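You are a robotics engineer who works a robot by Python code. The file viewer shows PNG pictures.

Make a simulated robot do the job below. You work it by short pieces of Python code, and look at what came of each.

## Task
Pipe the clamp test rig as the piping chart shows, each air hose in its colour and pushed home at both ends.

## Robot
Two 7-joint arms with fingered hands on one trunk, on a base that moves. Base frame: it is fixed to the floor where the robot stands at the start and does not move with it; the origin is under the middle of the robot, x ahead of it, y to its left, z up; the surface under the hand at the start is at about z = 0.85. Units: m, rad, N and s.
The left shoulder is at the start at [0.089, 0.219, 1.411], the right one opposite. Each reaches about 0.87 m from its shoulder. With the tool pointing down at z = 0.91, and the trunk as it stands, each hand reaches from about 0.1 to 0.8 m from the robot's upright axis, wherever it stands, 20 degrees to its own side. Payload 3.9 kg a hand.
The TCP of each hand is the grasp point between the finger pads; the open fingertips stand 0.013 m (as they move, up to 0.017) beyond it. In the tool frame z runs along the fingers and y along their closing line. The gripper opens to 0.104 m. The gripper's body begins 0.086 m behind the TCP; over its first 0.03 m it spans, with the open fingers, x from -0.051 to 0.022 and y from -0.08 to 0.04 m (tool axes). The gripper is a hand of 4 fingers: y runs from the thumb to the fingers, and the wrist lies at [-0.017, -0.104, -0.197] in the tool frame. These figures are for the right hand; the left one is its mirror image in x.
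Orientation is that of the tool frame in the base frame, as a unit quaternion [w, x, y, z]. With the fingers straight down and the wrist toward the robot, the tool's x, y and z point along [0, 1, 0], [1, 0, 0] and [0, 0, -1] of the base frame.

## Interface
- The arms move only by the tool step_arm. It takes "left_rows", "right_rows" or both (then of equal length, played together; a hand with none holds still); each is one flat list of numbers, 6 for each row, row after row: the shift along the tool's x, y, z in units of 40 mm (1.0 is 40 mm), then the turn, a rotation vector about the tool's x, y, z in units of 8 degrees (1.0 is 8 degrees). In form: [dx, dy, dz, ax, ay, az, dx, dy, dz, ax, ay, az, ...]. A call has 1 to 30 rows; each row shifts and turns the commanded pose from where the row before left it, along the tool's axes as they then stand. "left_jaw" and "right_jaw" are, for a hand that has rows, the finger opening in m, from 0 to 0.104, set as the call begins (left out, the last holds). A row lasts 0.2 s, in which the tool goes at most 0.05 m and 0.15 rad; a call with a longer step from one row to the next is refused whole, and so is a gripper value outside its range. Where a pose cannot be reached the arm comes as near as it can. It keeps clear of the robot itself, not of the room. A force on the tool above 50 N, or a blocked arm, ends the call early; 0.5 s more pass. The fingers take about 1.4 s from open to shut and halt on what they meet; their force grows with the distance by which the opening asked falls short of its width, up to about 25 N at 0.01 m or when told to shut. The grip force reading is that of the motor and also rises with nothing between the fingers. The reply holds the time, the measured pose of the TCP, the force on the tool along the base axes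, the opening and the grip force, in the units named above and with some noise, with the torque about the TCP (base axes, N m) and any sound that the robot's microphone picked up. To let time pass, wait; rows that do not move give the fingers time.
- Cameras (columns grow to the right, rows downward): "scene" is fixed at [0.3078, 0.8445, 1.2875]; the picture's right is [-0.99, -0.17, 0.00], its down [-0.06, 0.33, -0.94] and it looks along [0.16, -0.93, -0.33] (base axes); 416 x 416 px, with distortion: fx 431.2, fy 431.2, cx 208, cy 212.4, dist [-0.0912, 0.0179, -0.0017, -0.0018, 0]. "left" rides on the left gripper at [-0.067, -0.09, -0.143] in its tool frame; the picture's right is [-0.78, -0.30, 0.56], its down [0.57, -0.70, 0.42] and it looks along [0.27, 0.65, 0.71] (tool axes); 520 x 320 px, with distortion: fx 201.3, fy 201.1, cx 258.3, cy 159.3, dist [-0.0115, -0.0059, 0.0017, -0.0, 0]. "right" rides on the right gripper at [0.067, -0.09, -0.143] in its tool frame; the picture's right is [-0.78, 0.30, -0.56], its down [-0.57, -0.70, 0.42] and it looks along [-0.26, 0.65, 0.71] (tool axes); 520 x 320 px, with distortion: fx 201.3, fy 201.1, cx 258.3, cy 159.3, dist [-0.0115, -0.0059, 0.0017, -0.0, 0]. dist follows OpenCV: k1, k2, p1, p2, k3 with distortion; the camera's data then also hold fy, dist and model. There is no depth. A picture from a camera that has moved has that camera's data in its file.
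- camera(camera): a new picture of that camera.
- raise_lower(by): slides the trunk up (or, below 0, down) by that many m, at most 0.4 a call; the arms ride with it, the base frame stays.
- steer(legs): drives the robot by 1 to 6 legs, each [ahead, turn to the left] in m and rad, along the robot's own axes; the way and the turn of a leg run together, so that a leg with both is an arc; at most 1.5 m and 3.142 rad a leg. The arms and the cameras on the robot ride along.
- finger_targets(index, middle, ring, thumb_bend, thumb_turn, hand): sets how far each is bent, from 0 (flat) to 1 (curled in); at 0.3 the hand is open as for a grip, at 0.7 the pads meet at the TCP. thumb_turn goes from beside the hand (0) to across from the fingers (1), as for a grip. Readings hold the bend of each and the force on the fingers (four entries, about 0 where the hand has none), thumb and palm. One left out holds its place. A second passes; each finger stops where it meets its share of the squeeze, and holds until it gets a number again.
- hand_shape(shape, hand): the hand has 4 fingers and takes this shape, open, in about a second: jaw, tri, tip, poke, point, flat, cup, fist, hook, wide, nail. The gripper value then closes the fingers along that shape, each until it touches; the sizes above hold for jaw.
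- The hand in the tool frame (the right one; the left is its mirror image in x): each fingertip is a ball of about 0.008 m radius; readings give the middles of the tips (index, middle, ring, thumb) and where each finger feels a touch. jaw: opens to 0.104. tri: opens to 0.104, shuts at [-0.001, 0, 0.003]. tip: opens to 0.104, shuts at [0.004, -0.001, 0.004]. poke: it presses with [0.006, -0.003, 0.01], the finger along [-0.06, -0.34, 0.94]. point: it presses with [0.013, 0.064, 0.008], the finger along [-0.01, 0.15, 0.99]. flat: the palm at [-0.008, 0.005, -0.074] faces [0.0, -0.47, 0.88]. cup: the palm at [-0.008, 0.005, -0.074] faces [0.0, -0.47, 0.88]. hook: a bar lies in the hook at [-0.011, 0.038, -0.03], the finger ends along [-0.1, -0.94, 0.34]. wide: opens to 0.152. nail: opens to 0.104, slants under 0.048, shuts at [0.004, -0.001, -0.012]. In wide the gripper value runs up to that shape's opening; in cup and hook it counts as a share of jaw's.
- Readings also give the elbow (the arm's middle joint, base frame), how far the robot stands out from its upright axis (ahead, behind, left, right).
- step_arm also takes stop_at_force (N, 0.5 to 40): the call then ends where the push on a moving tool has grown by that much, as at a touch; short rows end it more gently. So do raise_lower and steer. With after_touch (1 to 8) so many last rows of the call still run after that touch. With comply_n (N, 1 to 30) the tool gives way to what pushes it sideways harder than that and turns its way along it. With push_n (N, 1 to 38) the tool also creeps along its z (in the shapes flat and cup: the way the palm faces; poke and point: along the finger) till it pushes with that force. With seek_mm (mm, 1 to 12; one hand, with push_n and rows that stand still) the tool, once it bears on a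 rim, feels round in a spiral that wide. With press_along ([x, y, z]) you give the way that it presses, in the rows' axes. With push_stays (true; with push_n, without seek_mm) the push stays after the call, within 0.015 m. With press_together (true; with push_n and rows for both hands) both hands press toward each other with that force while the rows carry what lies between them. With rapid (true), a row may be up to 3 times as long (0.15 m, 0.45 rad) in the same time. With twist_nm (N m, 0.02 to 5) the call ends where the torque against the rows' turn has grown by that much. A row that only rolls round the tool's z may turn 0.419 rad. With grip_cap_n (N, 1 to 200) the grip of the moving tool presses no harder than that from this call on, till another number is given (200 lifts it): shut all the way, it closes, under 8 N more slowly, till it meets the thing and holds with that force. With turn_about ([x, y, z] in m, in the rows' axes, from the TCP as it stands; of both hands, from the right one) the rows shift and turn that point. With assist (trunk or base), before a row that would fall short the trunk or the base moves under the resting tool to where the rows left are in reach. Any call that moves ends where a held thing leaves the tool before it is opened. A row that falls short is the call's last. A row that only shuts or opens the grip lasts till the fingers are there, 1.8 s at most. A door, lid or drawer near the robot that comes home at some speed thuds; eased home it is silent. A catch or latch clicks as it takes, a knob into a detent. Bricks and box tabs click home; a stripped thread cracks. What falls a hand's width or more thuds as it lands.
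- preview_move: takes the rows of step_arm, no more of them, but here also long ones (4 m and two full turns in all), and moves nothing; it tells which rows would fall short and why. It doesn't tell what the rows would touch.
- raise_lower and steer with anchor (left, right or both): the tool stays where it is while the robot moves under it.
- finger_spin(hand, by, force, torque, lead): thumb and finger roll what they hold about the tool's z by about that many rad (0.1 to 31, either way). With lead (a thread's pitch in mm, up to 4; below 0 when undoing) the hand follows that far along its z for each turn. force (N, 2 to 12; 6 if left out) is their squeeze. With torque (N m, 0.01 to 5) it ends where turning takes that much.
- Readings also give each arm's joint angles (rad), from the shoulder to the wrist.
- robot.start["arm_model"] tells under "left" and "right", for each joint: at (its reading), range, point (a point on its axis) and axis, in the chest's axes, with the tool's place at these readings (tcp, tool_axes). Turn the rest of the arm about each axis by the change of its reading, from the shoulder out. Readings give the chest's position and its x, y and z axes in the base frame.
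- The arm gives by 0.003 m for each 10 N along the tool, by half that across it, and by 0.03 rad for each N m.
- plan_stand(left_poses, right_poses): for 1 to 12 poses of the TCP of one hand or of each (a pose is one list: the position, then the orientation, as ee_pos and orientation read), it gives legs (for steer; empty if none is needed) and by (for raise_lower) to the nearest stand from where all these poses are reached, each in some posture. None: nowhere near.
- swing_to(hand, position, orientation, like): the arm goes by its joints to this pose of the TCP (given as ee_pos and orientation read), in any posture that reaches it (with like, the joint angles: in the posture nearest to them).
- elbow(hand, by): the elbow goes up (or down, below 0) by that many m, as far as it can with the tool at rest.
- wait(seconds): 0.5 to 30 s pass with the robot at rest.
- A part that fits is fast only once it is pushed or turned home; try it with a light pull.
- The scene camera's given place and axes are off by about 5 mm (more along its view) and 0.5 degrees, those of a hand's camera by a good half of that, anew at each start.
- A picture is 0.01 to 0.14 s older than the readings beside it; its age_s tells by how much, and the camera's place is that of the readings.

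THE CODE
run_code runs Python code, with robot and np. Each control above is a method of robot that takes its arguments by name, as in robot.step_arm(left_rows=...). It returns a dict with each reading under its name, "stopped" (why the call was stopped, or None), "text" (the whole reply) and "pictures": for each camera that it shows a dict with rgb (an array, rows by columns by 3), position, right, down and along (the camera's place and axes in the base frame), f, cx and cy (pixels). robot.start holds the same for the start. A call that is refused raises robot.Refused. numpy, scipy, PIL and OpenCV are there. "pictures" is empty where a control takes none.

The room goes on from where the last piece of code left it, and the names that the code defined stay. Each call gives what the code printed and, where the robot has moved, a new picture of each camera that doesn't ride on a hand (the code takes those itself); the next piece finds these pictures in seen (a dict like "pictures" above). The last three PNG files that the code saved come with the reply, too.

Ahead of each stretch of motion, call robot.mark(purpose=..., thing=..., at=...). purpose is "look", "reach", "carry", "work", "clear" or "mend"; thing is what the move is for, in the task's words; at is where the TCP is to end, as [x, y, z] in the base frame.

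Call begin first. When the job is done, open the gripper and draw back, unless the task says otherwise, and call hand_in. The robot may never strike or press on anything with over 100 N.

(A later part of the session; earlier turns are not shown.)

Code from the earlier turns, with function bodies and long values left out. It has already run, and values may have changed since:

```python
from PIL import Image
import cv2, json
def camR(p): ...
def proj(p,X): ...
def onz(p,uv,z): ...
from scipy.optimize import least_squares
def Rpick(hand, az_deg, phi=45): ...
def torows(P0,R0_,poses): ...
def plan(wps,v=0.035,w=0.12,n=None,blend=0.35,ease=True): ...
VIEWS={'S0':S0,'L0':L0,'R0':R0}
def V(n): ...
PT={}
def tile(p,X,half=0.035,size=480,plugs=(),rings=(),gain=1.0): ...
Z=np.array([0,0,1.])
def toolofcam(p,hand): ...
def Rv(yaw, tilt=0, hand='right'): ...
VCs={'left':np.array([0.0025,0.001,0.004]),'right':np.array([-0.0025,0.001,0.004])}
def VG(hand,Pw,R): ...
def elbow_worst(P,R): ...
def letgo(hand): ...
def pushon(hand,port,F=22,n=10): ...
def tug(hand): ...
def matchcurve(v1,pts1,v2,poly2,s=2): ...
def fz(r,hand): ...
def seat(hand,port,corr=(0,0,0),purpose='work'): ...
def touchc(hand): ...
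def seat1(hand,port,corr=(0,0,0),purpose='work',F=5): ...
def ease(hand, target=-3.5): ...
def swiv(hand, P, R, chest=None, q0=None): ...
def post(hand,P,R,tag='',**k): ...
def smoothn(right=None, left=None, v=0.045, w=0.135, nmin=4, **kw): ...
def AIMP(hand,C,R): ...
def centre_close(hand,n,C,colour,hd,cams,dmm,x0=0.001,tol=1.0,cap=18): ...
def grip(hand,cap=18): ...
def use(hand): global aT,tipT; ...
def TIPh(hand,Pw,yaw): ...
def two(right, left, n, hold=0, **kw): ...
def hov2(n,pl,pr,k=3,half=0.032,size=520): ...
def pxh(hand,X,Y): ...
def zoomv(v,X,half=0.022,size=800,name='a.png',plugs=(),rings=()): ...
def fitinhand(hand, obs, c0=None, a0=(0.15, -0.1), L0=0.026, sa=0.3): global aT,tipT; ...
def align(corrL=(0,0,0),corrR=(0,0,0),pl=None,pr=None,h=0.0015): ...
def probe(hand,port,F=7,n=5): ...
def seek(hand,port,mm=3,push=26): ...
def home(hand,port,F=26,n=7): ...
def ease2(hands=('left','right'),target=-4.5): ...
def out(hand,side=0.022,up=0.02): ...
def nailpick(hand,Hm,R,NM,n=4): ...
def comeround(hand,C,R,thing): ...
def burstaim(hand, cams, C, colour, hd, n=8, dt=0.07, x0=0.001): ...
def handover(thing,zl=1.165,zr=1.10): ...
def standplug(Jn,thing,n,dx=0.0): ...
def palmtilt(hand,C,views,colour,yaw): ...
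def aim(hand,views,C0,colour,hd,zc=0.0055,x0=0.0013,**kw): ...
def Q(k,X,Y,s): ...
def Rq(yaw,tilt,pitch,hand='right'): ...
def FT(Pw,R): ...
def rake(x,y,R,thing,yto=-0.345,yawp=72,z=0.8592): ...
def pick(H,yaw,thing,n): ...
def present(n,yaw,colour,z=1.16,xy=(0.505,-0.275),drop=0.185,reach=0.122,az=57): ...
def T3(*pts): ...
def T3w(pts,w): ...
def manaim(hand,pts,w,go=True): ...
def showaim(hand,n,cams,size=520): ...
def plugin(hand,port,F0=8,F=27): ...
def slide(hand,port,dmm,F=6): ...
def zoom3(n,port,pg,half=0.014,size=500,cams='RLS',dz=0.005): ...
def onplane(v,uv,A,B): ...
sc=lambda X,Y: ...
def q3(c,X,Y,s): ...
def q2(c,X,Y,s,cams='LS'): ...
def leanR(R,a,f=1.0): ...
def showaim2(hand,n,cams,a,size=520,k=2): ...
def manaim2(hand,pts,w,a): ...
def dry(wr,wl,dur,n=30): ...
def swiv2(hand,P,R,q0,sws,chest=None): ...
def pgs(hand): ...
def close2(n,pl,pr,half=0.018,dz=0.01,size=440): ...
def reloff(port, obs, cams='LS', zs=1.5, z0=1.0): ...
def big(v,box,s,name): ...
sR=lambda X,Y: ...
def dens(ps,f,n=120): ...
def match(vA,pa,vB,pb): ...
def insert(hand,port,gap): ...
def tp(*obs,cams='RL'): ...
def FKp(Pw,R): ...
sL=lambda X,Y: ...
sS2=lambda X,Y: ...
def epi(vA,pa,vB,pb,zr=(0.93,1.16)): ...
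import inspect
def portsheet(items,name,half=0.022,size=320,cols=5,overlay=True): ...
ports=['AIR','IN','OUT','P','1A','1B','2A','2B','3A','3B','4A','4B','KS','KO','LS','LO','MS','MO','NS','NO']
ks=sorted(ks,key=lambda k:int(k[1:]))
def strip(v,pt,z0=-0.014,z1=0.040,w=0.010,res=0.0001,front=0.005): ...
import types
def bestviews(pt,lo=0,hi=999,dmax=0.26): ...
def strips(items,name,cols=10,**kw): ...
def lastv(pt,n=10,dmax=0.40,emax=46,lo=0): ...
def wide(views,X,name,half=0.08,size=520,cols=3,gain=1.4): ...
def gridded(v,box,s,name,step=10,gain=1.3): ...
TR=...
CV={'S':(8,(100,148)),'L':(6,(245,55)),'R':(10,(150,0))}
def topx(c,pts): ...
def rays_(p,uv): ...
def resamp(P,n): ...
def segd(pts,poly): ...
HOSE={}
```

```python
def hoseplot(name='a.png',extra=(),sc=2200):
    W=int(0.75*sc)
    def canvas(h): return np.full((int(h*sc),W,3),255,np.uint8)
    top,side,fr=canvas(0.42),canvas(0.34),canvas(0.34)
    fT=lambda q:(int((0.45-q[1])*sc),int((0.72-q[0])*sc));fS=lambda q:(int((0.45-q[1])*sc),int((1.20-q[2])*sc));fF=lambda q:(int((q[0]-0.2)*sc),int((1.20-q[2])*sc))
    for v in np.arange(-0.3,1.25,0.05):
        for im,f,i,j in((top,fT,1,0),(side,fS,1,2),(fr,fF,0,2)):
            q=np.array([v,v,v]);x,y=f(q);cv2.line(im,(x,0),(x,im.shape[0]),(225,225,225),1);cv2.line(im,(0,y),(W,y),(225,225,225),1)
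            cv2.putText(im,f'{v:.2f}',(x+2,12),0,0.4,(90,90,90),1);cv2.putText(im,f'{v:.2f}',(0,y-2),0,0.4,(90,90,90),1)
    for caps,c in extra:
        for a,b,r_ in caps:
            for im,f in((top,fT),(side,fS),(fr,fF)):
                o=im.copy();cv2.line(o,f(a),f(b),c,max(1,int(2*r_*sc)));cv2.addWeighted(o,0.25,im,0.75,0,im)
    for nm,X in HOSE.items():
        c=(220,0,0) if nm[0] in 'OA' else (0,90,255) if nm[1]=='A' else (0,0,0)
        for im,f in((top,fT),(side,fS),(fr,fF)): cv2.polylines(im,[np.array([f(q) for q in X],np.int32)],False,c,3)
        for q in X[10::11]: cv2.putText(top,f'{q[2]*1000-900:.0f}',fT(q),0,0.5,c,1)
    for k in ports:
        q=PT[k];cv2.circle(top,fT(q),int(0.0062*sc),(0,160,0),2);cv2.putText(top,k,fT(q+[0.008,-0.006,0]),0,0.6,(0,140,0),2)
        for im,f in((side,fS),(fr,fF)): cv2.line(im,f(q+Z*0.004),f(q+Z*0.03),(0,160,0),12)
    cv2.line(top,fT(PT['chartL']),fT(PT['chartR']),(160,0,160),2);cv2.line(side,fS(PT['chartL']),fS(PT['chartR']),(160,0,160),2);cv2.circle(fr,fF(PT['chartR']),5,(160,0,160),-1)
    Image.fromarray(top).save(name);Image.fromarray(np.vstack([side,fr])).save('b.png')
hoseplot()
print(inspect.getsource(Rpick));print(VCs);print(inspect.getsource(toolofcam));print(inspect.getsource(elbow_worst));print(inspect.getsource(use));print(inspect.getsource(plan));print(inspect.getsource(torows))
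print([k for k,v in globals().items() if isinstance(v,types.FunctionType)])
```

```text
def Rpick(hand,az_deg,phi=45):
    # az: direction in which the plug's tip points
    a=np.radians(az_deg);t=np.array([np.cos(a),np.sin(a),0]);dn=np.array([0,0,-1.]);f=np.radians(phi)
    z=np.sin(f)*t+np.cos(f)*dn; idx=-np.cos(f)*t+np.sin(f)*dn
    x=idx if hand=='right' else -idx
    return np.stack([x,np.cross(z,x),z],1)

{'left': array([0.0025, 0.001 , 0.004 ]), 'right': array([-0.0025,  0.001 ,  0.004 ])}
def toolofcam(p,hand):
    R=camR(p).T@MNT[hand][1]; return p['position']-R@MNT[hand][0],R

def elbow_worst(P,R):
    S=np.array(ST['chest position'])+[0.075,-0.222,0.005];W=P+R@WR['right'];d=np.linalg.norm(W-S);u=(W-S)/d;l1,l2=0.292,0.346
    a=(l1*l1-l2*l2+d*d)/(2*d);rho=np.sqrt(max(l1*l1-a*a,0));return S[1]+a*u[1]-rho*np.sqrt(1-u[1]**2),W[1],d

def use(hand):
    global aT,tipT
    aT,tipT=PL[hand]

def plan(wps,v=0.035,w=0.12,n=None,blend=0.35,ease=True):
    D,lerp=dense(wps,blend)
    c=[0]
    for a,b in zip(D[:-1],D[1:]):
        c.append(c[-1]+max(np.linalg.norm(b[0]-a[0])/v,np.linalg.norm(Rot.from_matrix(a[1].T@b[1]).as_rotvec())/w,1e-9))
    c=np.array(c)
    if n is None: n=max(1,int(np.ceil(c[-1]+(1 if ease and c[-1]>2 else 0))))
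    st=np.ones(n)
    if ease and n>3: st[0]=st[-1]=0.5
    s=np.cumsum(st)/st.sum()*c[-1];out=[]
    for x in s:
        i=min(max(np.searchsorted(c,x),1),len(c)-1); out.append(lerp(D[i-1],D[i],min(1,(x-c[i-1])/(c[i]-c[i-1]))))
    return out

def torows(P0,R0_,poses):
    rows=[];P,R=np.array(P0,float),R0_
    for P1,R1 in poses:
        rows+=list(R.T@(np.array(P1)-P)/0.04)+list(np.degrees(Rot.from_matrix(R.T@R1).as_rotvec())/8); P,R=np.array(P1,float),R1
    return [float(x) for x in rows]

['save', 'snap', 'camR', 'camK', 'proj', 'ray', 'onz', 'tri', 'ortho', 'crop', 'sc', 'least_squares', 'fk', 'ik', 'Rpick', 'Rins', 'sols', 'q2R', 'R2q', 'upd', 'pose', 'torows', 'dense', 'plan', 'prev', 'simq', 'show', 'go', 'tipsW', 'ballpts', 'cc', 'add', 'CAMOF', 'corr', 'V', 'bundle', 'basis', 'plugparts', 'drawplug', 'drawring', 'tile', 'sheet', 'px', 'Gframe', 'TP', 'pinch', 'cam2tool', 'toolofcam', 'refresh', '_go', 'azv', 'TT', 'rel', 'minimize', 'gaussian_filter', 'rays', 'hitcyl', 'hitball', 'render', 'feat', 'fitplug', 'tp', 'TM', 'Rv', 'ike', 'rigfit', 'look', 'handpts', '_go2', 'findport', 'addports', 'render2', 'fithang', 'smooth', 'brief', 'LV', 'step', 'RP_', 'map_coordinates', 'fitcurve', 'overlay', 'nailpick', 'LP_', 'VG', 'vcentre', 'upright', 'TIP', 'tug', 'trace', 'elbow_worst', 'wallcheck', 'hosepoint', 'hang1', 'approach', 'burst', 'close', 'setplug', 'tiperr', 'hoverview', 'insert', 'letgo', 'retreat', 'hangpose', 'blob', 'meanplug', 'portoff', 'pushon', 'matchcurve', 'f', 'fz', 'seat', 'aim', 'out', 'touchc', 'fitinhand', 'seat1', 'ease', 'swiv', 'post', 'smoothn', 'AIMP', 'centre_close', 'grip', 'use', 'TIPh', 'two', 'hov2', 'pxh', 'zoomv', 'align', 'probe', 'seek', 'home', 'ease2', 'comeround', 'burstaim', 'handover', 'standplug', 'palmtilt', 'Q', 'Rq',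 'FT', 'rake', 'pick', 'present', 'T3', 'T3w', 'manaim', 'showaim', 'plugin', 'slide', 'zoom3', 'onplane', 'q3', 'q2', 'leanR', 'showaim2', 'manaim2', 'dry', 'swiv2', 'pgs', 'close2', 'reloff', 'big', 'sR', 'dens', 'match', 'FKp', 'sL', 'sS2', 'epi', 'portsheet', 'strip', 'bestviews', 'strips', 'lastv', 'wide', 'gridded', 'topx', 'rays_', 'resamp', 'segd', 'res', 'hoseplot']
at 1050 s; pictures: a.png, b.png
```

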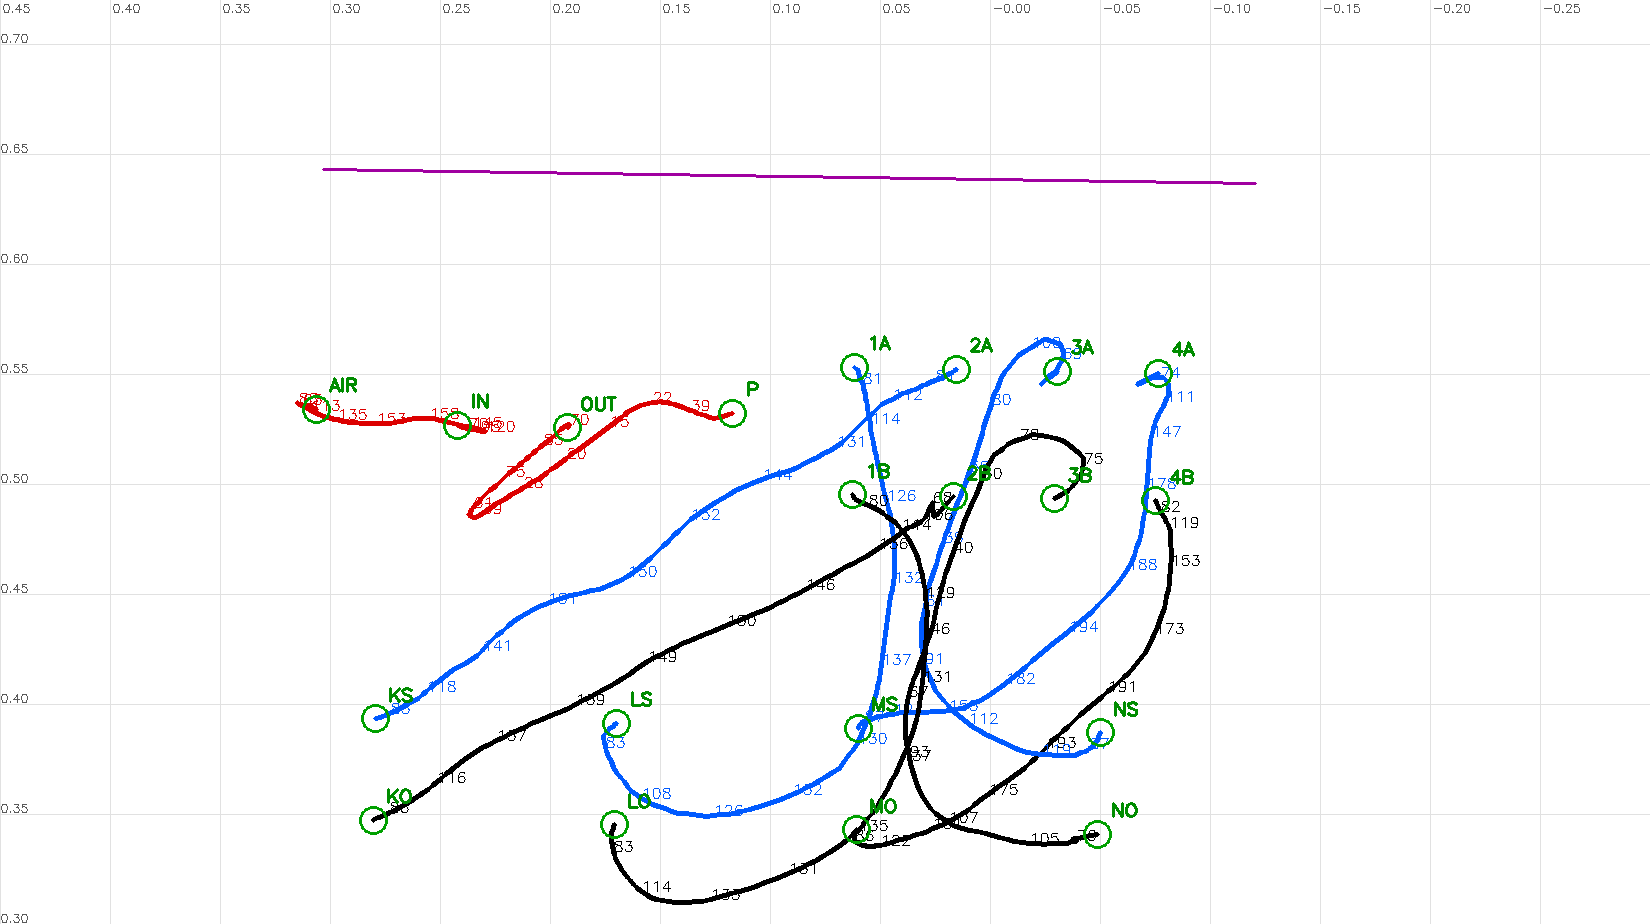

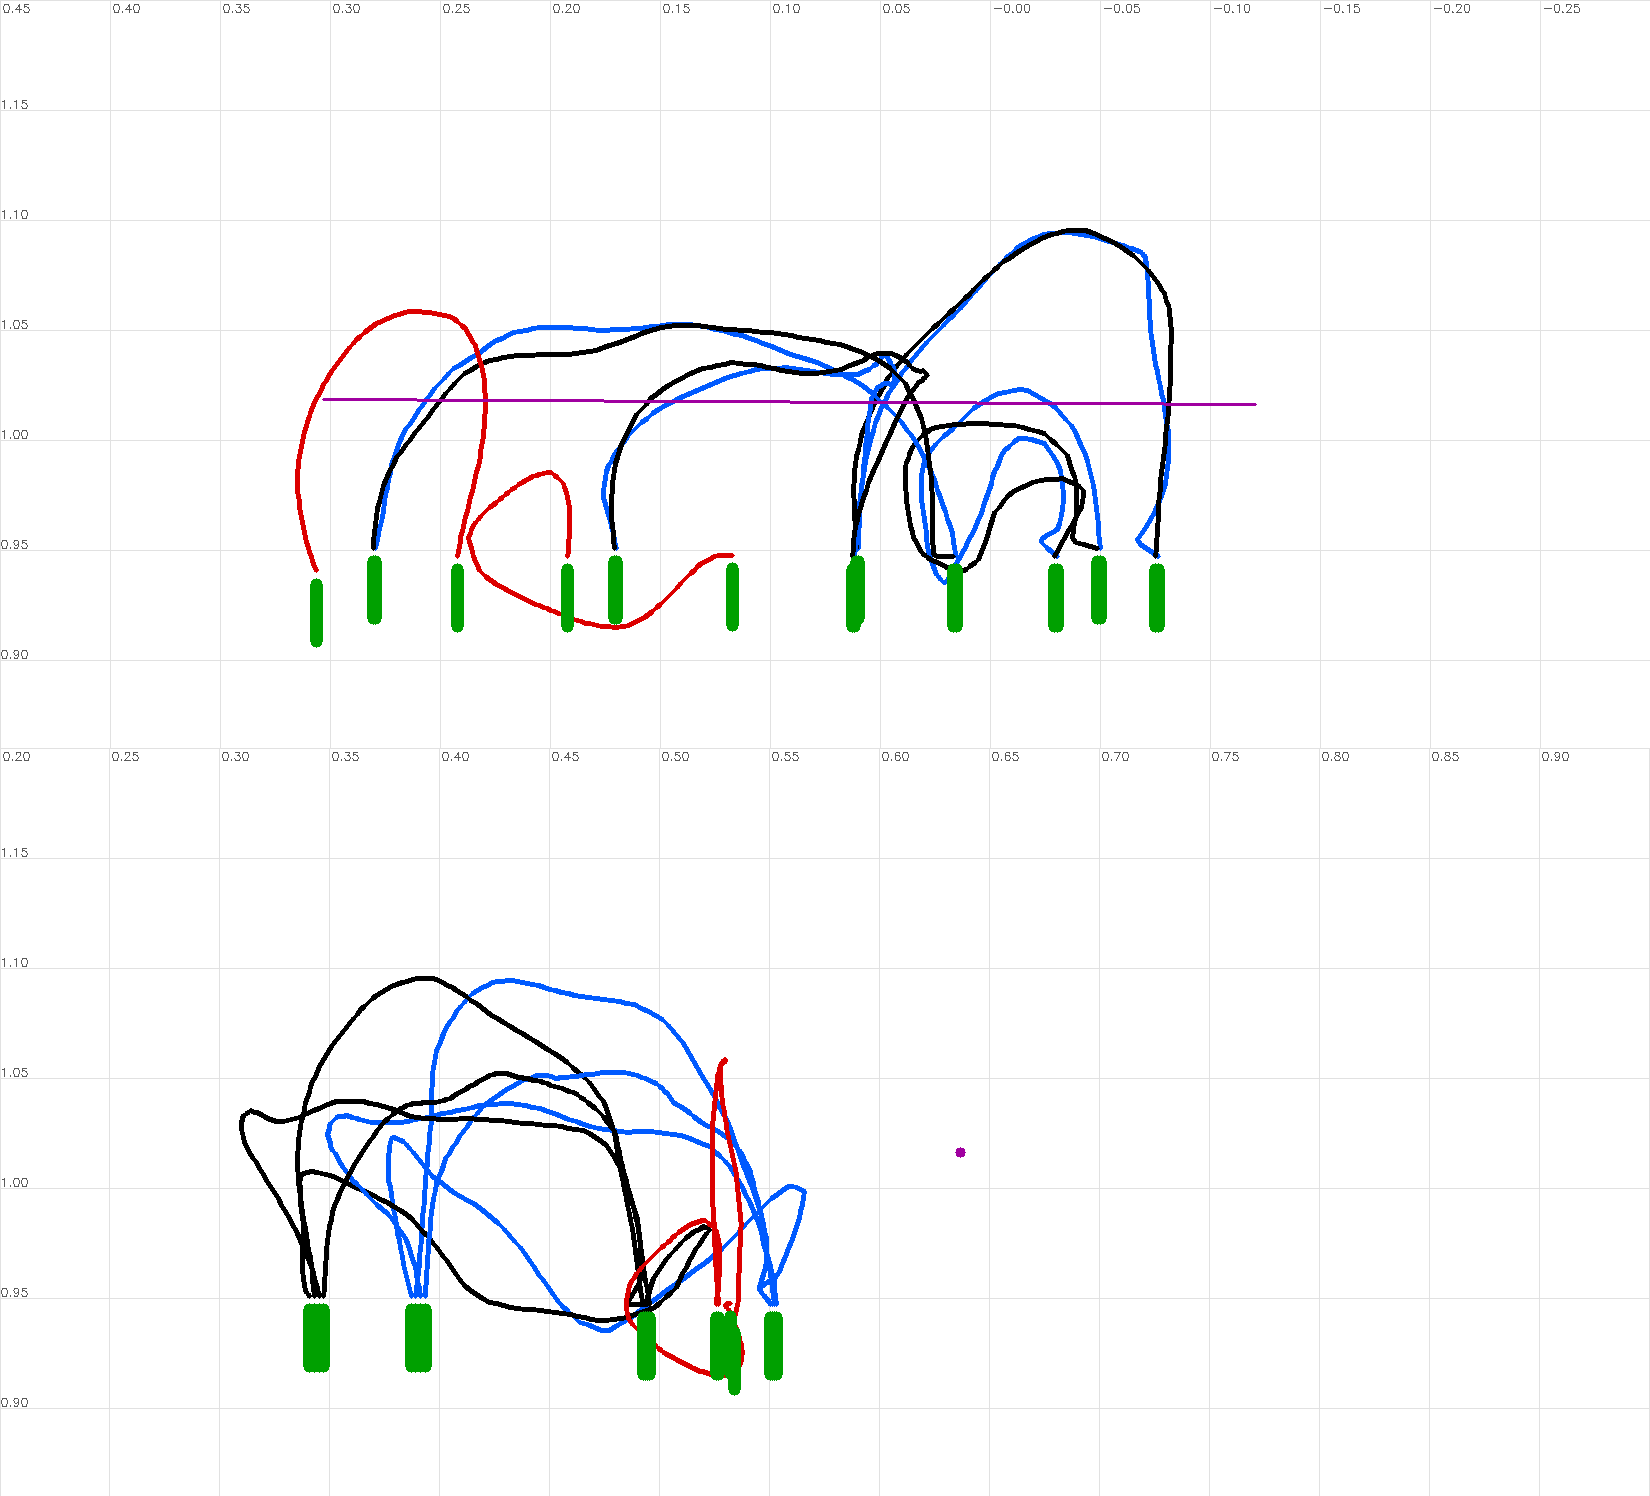

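```python
def toolortho(sv,hv,hand,ax,c=0.0,ur=(-0.16,0.10),vr=(-0.26,0.03),res=0.0004):
    P,R=toolofcam(VIEWS[hv],hand);p=V(sv)
    us=np.arange(*ur,res);vs=np.arange(*vr,res);UU,VV=np.meshgrid(us,vs)
    T=np.zeros((UU.size,3));T[:,ax]=UU.ravel();T[:,1-ax]=c;T[:,2]=VV.ravel()
    uv=proj(p,P+T@R.T).reshape(*UU.shape,2).astype(np.float32);im=cv2.remap(p['rgb'],uv[...,0],uv[...,1],cv2.INTER_CUBIC);im=(255*(im/255.)**(1/1.6)).astype(np.uint8).copy()
    for u in np.arange(-0.30,0.2,0.02):
        x=int((u-ur[0])/res);y=int((u-vr[0])/res)
        cv2.putText(im,f'{u*1000:.0f}',(x-10,12),0,0.4,(255,255,0),1);cv2.putText(im,f'{u*1000:.0f}',(0,y+4),0,0.4,(255,255,0),1)
        for w in np.arange(-0.30,0.2,0.02): cv2.circle(im,(x,int((w-vr[0])/res)),1,(0,255,0),-1)
    d=R.T@(p['position']-P);cv2.putText(im,f'{sv} {hand} from {np.round(d/np.linalg.norm(d),2)}',(60,32),0,0.5,(255,255,0),1);return im
# find views with good side / front sight of a hand
c1=[];c2=[]
for k in ks:
    n=k[1:]
    for hd,L_ in(('right','R'),('left','L')):
        if L_+n in VIEWS:
            P,R=toolofcam(VIEWS[L_+n],hd);pc=V(k)['position'];Cc=P+R@[0,-0.02,-0.08];d=R.T@(pc-Cc);dist=np.linalg.norm(d);d/=dist
            uv=proj(V(k),np.array([P,P+R@[0,-0.1,-0.2]]))
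            if (uv>0).all() and (uv<416).all():
                c1.append((abs(d[0]),dist,k,hd,round(d[0],2)));c2.append((abs(d[1]),dist,k,hd,round(d[1],2)))
print([(k,h,s,round(d,2)) for a,d,k,h,s in sorted(c1,reverse=True)[:25]]);print([(k,h,s,round(d,2)) for a,d,k,h,s in sorted(c2,reverse=True)[:25]])
Image.fromarray(np.hstack([toolortho('S154','R154','right',1,0.009),toolortho('S153','R153','right',1,0.009),toolortho('S237','L237','left',1,0.0)])).save('a.png')
```

```text
[('S0', 'right', np.float64(0.99), np.float64(1.24)), ('S116', 'right', np.float64(0.99), np.float64(0.93)), ('S117', 'right', np.float64(0.99), np.float64(0.93)), ('S104', 'right', np.float64(0.98), np.float64(0.88)), ('S106', 'right', np.float64(0.98), np.float64(0.88)), ('S115', 'right', np.float64(0.98), np.float64(1.18)), ('S146', 'right', np.float64(0.98), np.float64(1.24)), ('S178', 'right', np.float64(0.98), np.float64(0.91)), ('S147', 'right', np.float64(0.98), np.float64(1.24)), ('S128', 'right', np.float64(0.98), np.float64(1.23)), ('S101', 'right', np.float64(0.98), np.float64(1.23)), ('S100', 'right', np.float64(0.98), np.float64(1.23)), ('S113', 'right', np.float64(0.98), np.float64(1.22)), ('S129', 'right', np.float64(0.98), np.float64(1.2)), ('S114', 'right', np.float64(0.98), np.float64(1.22)), ('S130', 'right', np.float64(0.98), np.float64(1.16)), ('S179', 'right', np.float64(0.98), np.float64(0.91)), ('S102', 'right', np.float64(0.98), np.float64(1.17)), ('S103', 'right', np.float64(0.98), np.float64(1.16)), ('S174', 'right', np.float64(0.97), np.float64(1.21)), ('S175', 'right', np.float64(0.97), np.float64(1.21)), ('S176', 'right', np.float64(0.97), np.float64(1.16)), ('S149', 'right', np.float64(0.97), np.float64(1.19)), ('S70', 'right', np.float64(0.97), np.float64(0.97)), ('S72',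 'right', np.float64(0.97), np.float64(0.97))]
[('S99', 'right', np.float64(0.99), np.float64(1.22)), ('S112', 'right', np.float64(0.99), np.float64(1.22)), ('S127', 'right', np.float64(0.99), np.float64(1.22)), ('S227', 'right', np.float64(0.99), np.float64(1.22)), ('S198', 'right', np.float64(0.99), np.float64(1.22)), ('S173', 'right', np.float64(0.99), np.float64(1.22)), ('S141', 'right', np.float64(0.99), np.float64(1.23)), ('S63', 'right', np.float64(0.98), np.float64(0.98)), ('S65', 'right', np.float64(0.97), np.float64(0.98)), ('S51', 'left', np.float64(-0.96), np.float64(0.83)), ('S236', 'right', np.float64(0.96), np.float64(1.19)), ('S52', 'left', np.float64(-0.95), np.float64(0.94)), ('S17', 'right', np.float64(0.94), np.float64(1.05)), ('S61', 'right', np.float64(0.92), np.float64(1.26)), ('S109', 'right', np.float64(0.92), np.float64(1.15)), ('S1', 'right', np.float64(0.89), np.float64(1.16)), ('S90', 'right', np.float64(0.89), np.float64(1.26)), ('S138', 'right', np.float64(0.89), np.float64(1.15)), ('S139', 'right', np.float64(0.89), np.float64(1.15)), ('S53', 'left', np.float64(-0.89), np.float64(0.91)), ('S220', 'right', np.float64(0.88), np.float64(1.16)), ('S188', 'right', np.float64(0.88), np.float64(1.15)), ('S11', 'right', np.float64(0.87), np.float64(1.17)), ('S13', 'right', np.float64(0.87), np.float64(1.17)), ('S125', 'right', np.float64(0.87), np.float64(1.15))]
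at 1050 s; pictures: a.png
```

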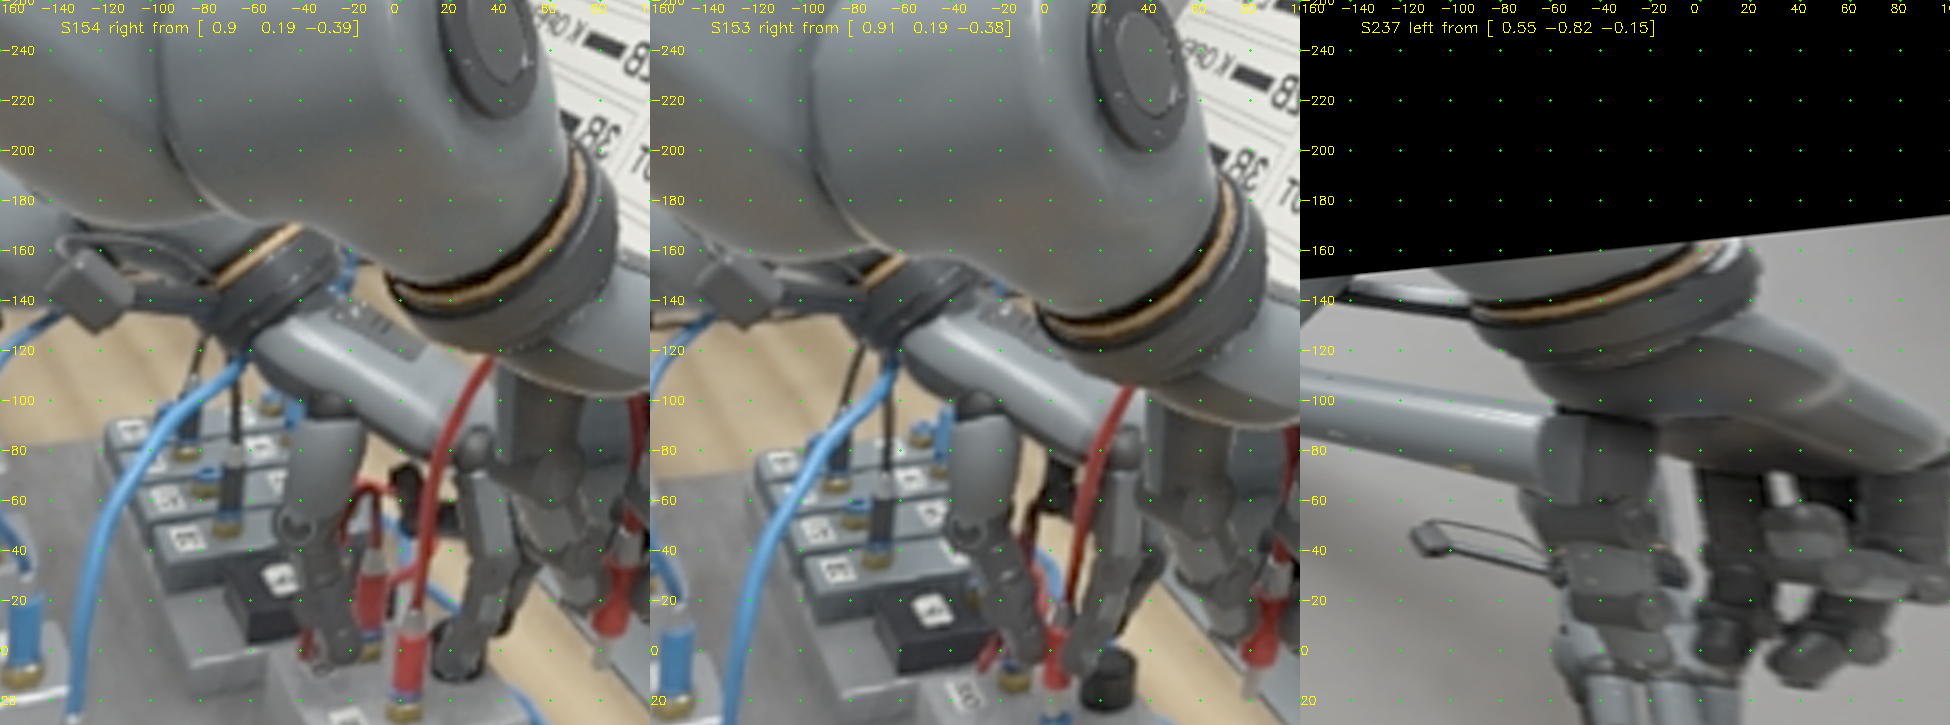

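```python
def handcaps(op=0.028):
    g=(op-0.012)/2  # extra half opening over the pinch on a plug
    C=[]
    for x0,x1 in((0.0086,0.012),(-0.012,-0.011)):
        tip=np.array([x0,0.015+g,0.004]);d=np.array([x0*0.8+x1*0.2,0.026+g*0.9,-0.016]);pp=np.array([x1,0.033+g*0.6,-0.038]);m=np.array([x1,0.028,-0.080])
        C+=[(tip,d,0.008),(d,pp,0.009),(pp,m,0.010)]
    C+=[(np.array([-0.035,0.028,-0.080]),np.array([-0.036,0.030,-0.045]),0.010),(np.array([-0.036,0.030,-0.045]),np.array([-0.032,0.008,-0.043]),0.009),(np.array([-0.032,0.008,-0.043]),np.array([-0.030,-0.007,-0.054]),0.008)]
    C+=[(np.array([0,-0.015-g,0.003]),np.array([0,-0.025-g*0.9,-0.018]),0.009),(np.array([0,-0.025-g*0.9,-0.018]),np.array([0,-0.034-g*0.5,-0.05]),0.013),(np.array([0,-0.034-g*0.5,-0.05]),np.array([0,-0.030,-0.088]),0.017)]
    for x in(0.007,-0.013,-0.034): C+=[(np.array([x,0.022,-0.090]),np.array([x,-0.045,-0.122]),0.016)]
    C+=[(np.array([-0.017,-0.058,-0.138]),np.array([-0.017,-0.104,-0.197]),0.040)]
    C+=[(np.array([0.012,-0.075,-0.135]),np.array([0.067,-0.09,-0.143]),0.007),(np.array([0.067,-0.09,-0.143]),np.array([0.070,-0.098,-0.151]),0.016)]
    return C
def capsW(hand,P,R,op=0.028):
    m=np.array([1 if hand=='right' else -1,1,1]);return [(P+R@(a*m),P+R@(b*m),r_) for a,b,r_ in handcaps(op)]
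def ovl(sv,hv,hand,op,half=0.16,size=640):
    P,R=toolofcam(VIEWS[hv],hand);p=V(sv);im,(u0,v0,s)=tile(p,P+R@[0,-0.03,-0.09],half=half,size=size,gain=1.6);im=np.ascontiguousarray(im);o=np.zeros(im.shape[:2],np.uint8)
    for a,b,r_ in capsW(hand,P,R,op):
        uv=((proj(p,np.array([a,b]))-[u0,v0]+0.5)*s).astype(int);d=((a+b)/2-p['position'])@camR(p)[2];cv2.line(o,tuple(uv[0]),tuple(uv[1]),255,int(2*r_*p['f']/d*s))
    cs,_=cv2.findContours(o,cv2.RETR_LIST,cv2.CHAIN_APPROX_NONE);cv2.drawContours(im,cs,-1,(0,255,0),1);cv2.putText(im,sv,(4,14),0,0.5,(255,255,0),1);return cv2.resize(im,(size,size))
Image.fromarray(np.vstack([np.hstack([ovl('S154','R154','right',0.028),ovl('S116','R116','right',0.012),ovl('S63','R63','right',0.028)]),np.hstack([ovl('S51','L51','left',0.012),ovl('S53','L53','left',0.012),ovl('S237','L237','left',0.028)])])).save('a.png')
```

```text
at 1050 s; pictures: a.png
```

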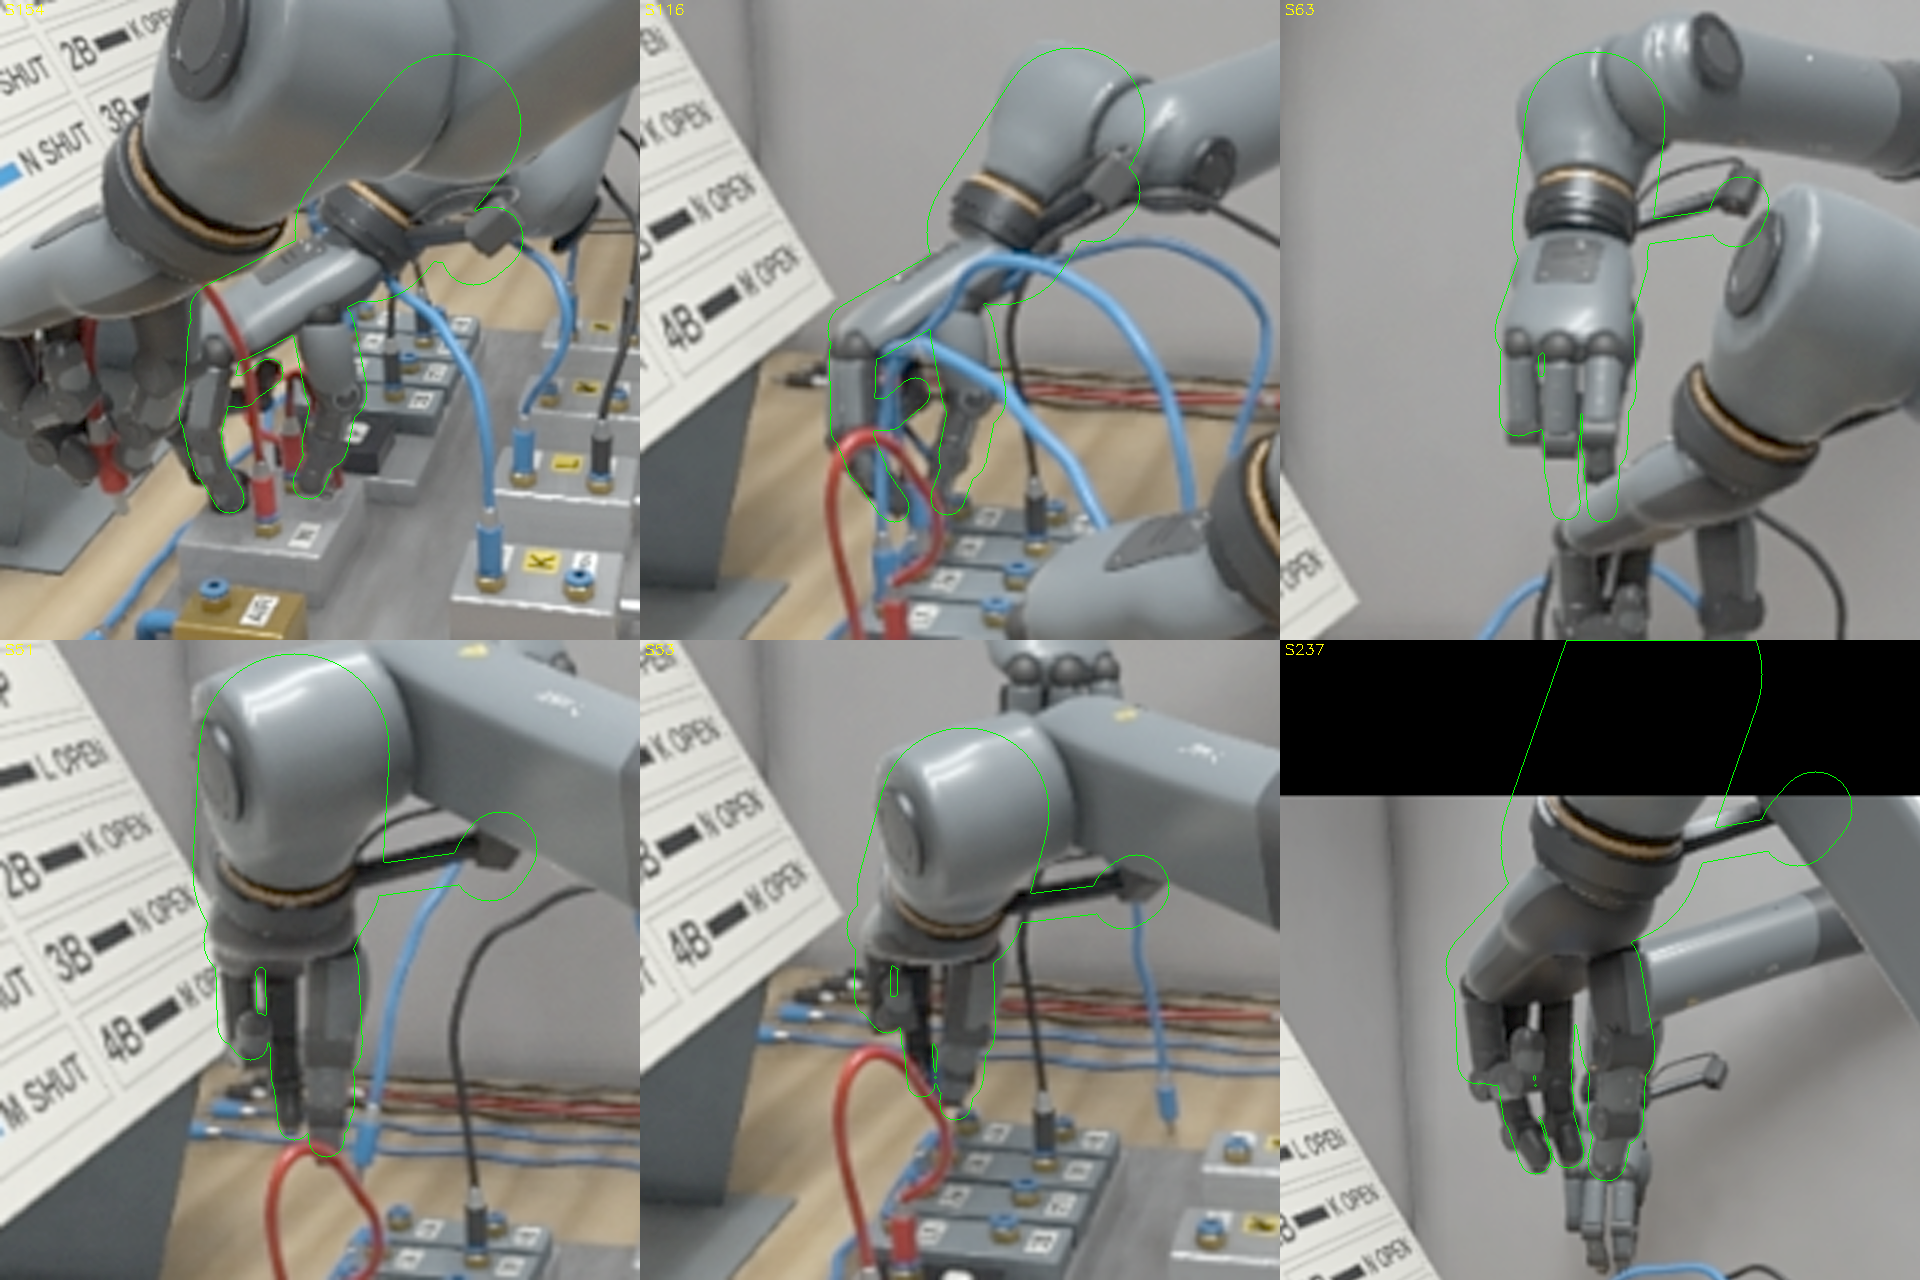

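```python
_hc=handcaps
def handcaps(op=0.028):
    C=_hc(op);C[-3]=(np.array([-0.017,-0.060,-0.140]),np.array([-0.017,-0.09,-0.18]),0.030);C.append((np.array([-0.017,-0.092,-0.183]),np.array([-0.017,-0.104,-0.197]),0.043));return C
pS=V('S237');d=rays_(pS,[[97.5,98.0],[138,178.5]]);o=np.array(pS['position'])
cu=o+d[0]*((-0.1205-o[1])/d[0][1]);cl=o+d[1]*((-0.1205-o[1])/d[1][1]);print(cu.round(3),cl.round(3))
up=(cu-cl)/np.linalg.norm(cu-cl);print('chart up',up.round(2))
CH=np.array([PT['chartR']+(PT['chartL']-PT['chartR'])*a+up*b for a in np.linspace(0,1,45) for b in np.linspace(0,0.3,31)])
KNOB=onz(V('L237'),[291.5,229.5],0.915) if True else None;print('knob',np.round(KNOB,3))
def capd(X,caps):
    A=np.array([c[0] for c in caps]);B=np.array([c[1] for c in caps]);r_=np.array([c[2] for c in caps]);ab=B-A
    t=np.clip(((X[:,None]-A)*ab).sum(-1)/(ab*ab).sum(-1),0,1);return np.linalg.norm(X[:,None]-A-t[...,None]*ab,axis=-1)-r_
PLG={k:PT[k]+np.outer(np.linspace(-0.008,0.033,6),Z) for k in ports}
KN=np.array(KNOB).reshape(-1)[:3]
def clear(hand,P,R,own,op=0.028,detail=False):
    caps=capsW(hand,P,R,op);o={}
    o['plug']=min((capd(X,caps).min()-0.0062,k) for k,X in PLG.items() if k!=own)
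    o['own']=capd(PLG[own],caps).min()-0.0062 if own else 1
    o['chart']=capd(CH,caps).min()
    o['low']=min(min(a[2],b[2])-r_ for a,b,r_ in caps)
    o['knob']=capd(KN[None]-Z*0.008,caps).min()-0.013
    hs={}
    for nm,X in HOSE.items():
        dd=capd(X[2:-2:2],caps).min(1)-0.003;i=dd.argmin();L_=np.linalg.norm(np.diff(X,axis=0),axis=1).sum();s=(2+2*i)/119*L_;hs[nm]=(dd[i],min(s,L_-s))
    o['hose']=hs;return o
def fmt(o): return f"plug {o['plug'][0]*1000:.0f}({o['plug'][1]}) own {o['own']*1000:.0f} chart {o['chart']*1000:.0f} low {o['low']:.3f} knob {o['knob']*1000:.0f} "+' '.join(f'{k}:{v[0]*1000:.0f}@{v[1]*1000:.0f}' for k,v in o['hose'].items() if v[0]<0.004)
RES={}
for port in('3A','OUT'):
    out_=[]
    for hand in('right','left'):
        for yaw in range(-130,131,10):
            for tilt in range(-60,31,10):
                for pitch in(-12,0,12):
                    R=Rq(yaw,tilt,pitch,hand);P,R=VG(hand,PT[port]+Z*0.019,R);o=clear(hand,P,R,port)
                    if o['plug'][0]<0.002 or o['chart']<0.008 or o['low']<0.903 or o['knob']<0.001: continue
                    cost=sum(max(0,0.002-v[0])/(0.02+v[1]) for v in o['hose'].values())
                    out_.append((cost,hand,yaw,tilt,pitch,o))
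    out_.sort(key=lambda x:x[0]);RES[port]=out_;print(port)
    for x in out_[:28]: print('  ',round(x[0],2),x[1:5],fmt(x[5]))
print(Rv(0,20,'right').round(2),Rq(0,0,12,'right').round(2))
```

```text
[ 0.724 -0.121  1.206] [ 0.636 -0.121  1.017]
chart up [0.42 0.   0.91]
knob [0.555 0.215 0.915]
3A
   0.0 ('right', 0, -60, 12) plug 3(4A) own 7 chart 41 low 0.912 knob 218 
   0.0 ('right', 10, -60, 0) plug 3(4A) own 8 chart 44 low 0.914 knob 218 
   0.0 ('right', 20, -60, -12) plug 3(4A) own 7 chart 49 low 0.916 knob 219 
   0.0 ('right', 20, -60, 0) plug 4(4A) own 8 chart 34 low 0.914 knob 215 4A-MS:3@14
   0.0 ('right', 30, -60, -12) plug 4(4A) own 7 chart 38 low 0.916 knob 215 
   0.0 ('right', 30, -50, -12) plug 7(4A) own 8 chart 38 low 0.918 knob 213 4A-MS:4@43
   0.0 ('right', 30, -10, 12) plug 14(2A) own 8 chart 13 low 0.916 knob 202 3B-NO:3@42
   0.0 ('right', 40, -10, 12) plug 10(2A) own 8 chart 11 low 0.916 knob 197 
   0.01 ('right', 50, -10, 12) plug 4(2A) own 8 chart 10 low 0.916 knob 192 4A-MS:2@14
   0.02 ('right', 20, -20, 12) plug 17(2A) own 8 chart 16 low 0.914 knob 207 4A-MS:0@72
   0.02 ('right', 30, -20, 12) plug 13(2A) own 8 chart 10 low 0.914 knob 205 4A-MS:0@65
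   0.03 ('right', 30, -40, -12) plug 6(4A) own 8 chart 37 low 0.919 knob 212 4A-MS:-0@58
   0.05 ('right', 10, -60, 12) plug 3(4A) own 7 chart 32 low 0.912 knob 214 4A-MS:-1@36
   0.06 ('left', 40, 10, 12) plug 11(4A) own 8 chart 24 low 0.916 knob 190 4A-MS:1@137 3A-NS:-4@102
   0.06 ('right', 40, 0, 12) plug 8(2A) own 8 chart 20 low 0.917 knob 191 4A-MS:1@137 3B-NO:-2@49
   0.06 ('right', 10, -20, 12) plug 16(4A) own 8 chart 23 low 0.914 knob 211 4A-MS:-1@87 3B-NO:-0@42
   0.06 ('left', 30, 10, 12) plug 15(2A) own 8 chart 24 low 0.916 knob 193 4A-MS:-1@137 3A-NS:-3@102
   0.07 ('right', 30, -20, 0) plug 15(2A) own 9 chart 22 low 0.919 knob 206 4A-MS:-13@195
   0.07 ('right', 20, -50, 0) plug 7(4A) own 9 chart 31 low 0.915 knob 213 4A-MS:-3@43
   0.07 ('right', 50, -10, 0) plug 7(2A) own 9 chart 21 low 0.920 knob 198 4A-MS:-9@195 3A-NS:-0@80
   0.07 ('right', 0, -50, 12) plug 2(4A) own 7 chart 35 low 0.912 knob 216 4A-MS:-3@51
   0.07 ('left', 20, 10, 12) plug 19(2A) own 8 chart 24 low 0.916 knob 198 4A-MS:-2@145 3A-NS:-4@95 3B-NO:2@42
   0.07 ('left', 20, 20, 12) plug 16(4A) own 9 chart 20 low 0.914 knob 207 4A-MS:-4@72 3A-NS:1@73
   0.08 ('left', 30, 20, 12) plug 11(4A) own 9 chart 17 low 0.914 knob 202 4A-MS:-4@58 3A-NS:1@88
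   0.08 ('right', 10, -30, 0) plug 5(4A) own 9 chart 40 low 0.917 knob 214 4A-MS:-13@195 3B-NO:1@42
   0.08 ('right', 20, -10, 12) plug 17(2A) own 8 chart 17 low 0.916 knob 207 4A-MS:-3@137 3B-NO:-2@49
   0.09 ('right', 40, -10, 0) plug 11(2A) own 9 chart 24 low 0.920 knob 202 4A-MS:-16@203 3A-NS:1@80
   0.1 ('right', 40, -40, -12) plug 5(4A) own 8 chart 28 low 0.919 knob 209 4A-MS:-5@51
OUT
   0.0 ('right', 10, 0, 12) plug 26(IN) own 8 chart 54 low 0.917 knob 2 OUT-P:4@50
   0.0 ('right', 20, -10, 12) plug 21(IN) own 8 chart 46 low 0.916 knob 4 
   0.0 ('right', 20, 0, 12) plug 22(IN) own 8 chart 51 low 0.917 knob 2 
   0.0 ('right', 30, -40, 12) plug 17(IN) own 8 chart 39 low 0.912 knob 1 
   0.0 ('right', 30, -30, 12) plug 17(IN) own 8 chart 36 low 0.913 knob 3 
   0.0 ('right', 30, -20, 12) plug 17(IN) own 8 chart 37 low 0.914 knob 4 
   0.0 ('right', 30, -10, 12) plug 17(IN) own 8 chart 42 low 0.916 knob 5 
   0.0 ('right', 30, 0, 12) plug 17(IN) own 8 chart 49 low 0.917 knob 4 
   0.0 ('right', 40, -20, 12) plug 14(IN) own 8 chart 33 low 0.914 knob 2 
   0.0 ('right', 40, -10, 12) plug 13(IN) own 8 chart 40 low 0.916 knob 3 
   0.0 ('right', 50, -40, 0) plug 14(IN) own 9 chart 35 low 0.916 knob 1 
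   0.0 ('right', 50, -30, 0) plug 13(IN) own 9 chart 34 low 0.917 knob 2 
   0.0 ('right', 50, -20, 0) plug 12(IN) own 9 chart 39 low 0.919 knob 3 2A-KS:3@148
   0.0 ('right', 50, -10, 12) plug 7(IN) own 8 chart 39 low 0.916 knob 1 
   0.0 ('right', 60, -30, 0) plug 11(IN) own 9 chart 30 low 0.917 knob 2 
   0.0 ('right', 60, -20, 0) plug 9(IN) own 9 chart 36 low 0.919 knob 3 
   0.0 ('right', 60, -10, 0) plug 6(IN) own 9 chart 48 low 0.920 knob 4 AIR-IN:3@30
   0.0 ('right', 70, -40, -12) plug 6(P) own 8 chart 13 low 0.919 knob 4 OUT-P:2@11
   0.0 ('right', 70, -30, -12) plug 11(P) own 9 chart 32 low 0.919 knob 5 
   0.0 ('right', 70, -30, 0) plug 8(IN) own 9 chart 27 low 0.917 knob 3 
   0.0 ('right', 70, -30, 12) plug 2(IN) own 8 chart 14 low 0.913 knob 1 
   0.0 ('right', 70, -20, -12) plug 11(IN) own 9 chart 41 low 0.918 knob 7 2A-KS:3@134 OUT-P:4@79
   0.0 ('right', 70, -20, 0) plug 6(IN) own 9 chart 35 low 0.919 knob 3 AIR-IN:4@30
   0.0 ('right', 80, -30, -12) plug 11(P) own 9 chart 16 low 0.919 knob 6 OUT-P:3@25
   0.0 ('right', 80, -30, 0) plug 6(IN) own 9 chart 9 low 0.917 knob 4 
   0.0 ('right', 80, -20, -12) plug 11(IN) own 9 chart 38 low 0.918 knob 8 OUT-P:3@74
   0.0 ('left', -130, -10, 0) plug 15(IN) own 9 chart 13 low 0.920 knob 7 
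   0.0 ('left', -120, -10, 0) plug 10(IN) own 9 chart 22 low 0.920 knob 9 OUT-P:4@70
[[-0.    1.    0.  ]
 [ 0.94  0.   -0.34]
 [-0.34  0.   -0.94]] [[-0.    0.98 -0.21]
 [ 1.    0.   -0.  ]
 [ 0.   -0.21 -0.98]]
at 1050 s; pictures: none, as the robot has not moved
```

```python
it=[(v,'1A') for v in ['R115','R117','R120','R130','R132','R133','R176','R183','R209','R215']]+[(v,'2A') for v in ['R130','R132','R176','R183','R203','R209','R215','R216','R231','R235']]
strips(it,'a.png',z0=-0.012,z1=0.032,w=0.009,res=0.00009)
it=[(v,'1A') for v in ['R203','R206','R207','R208','R210','R216','R230','R231','R234','R235']]+[(v,'3A') for v in ['R115','R130','R176','R203','R209','R210','R215','R216','R230','R231']]
strips(it,'b.png',z0=-0.012,z1=0.032,w=0.009,res=0.00009)
```

```text
at 1050 s; pictures: a.png, b.png
```

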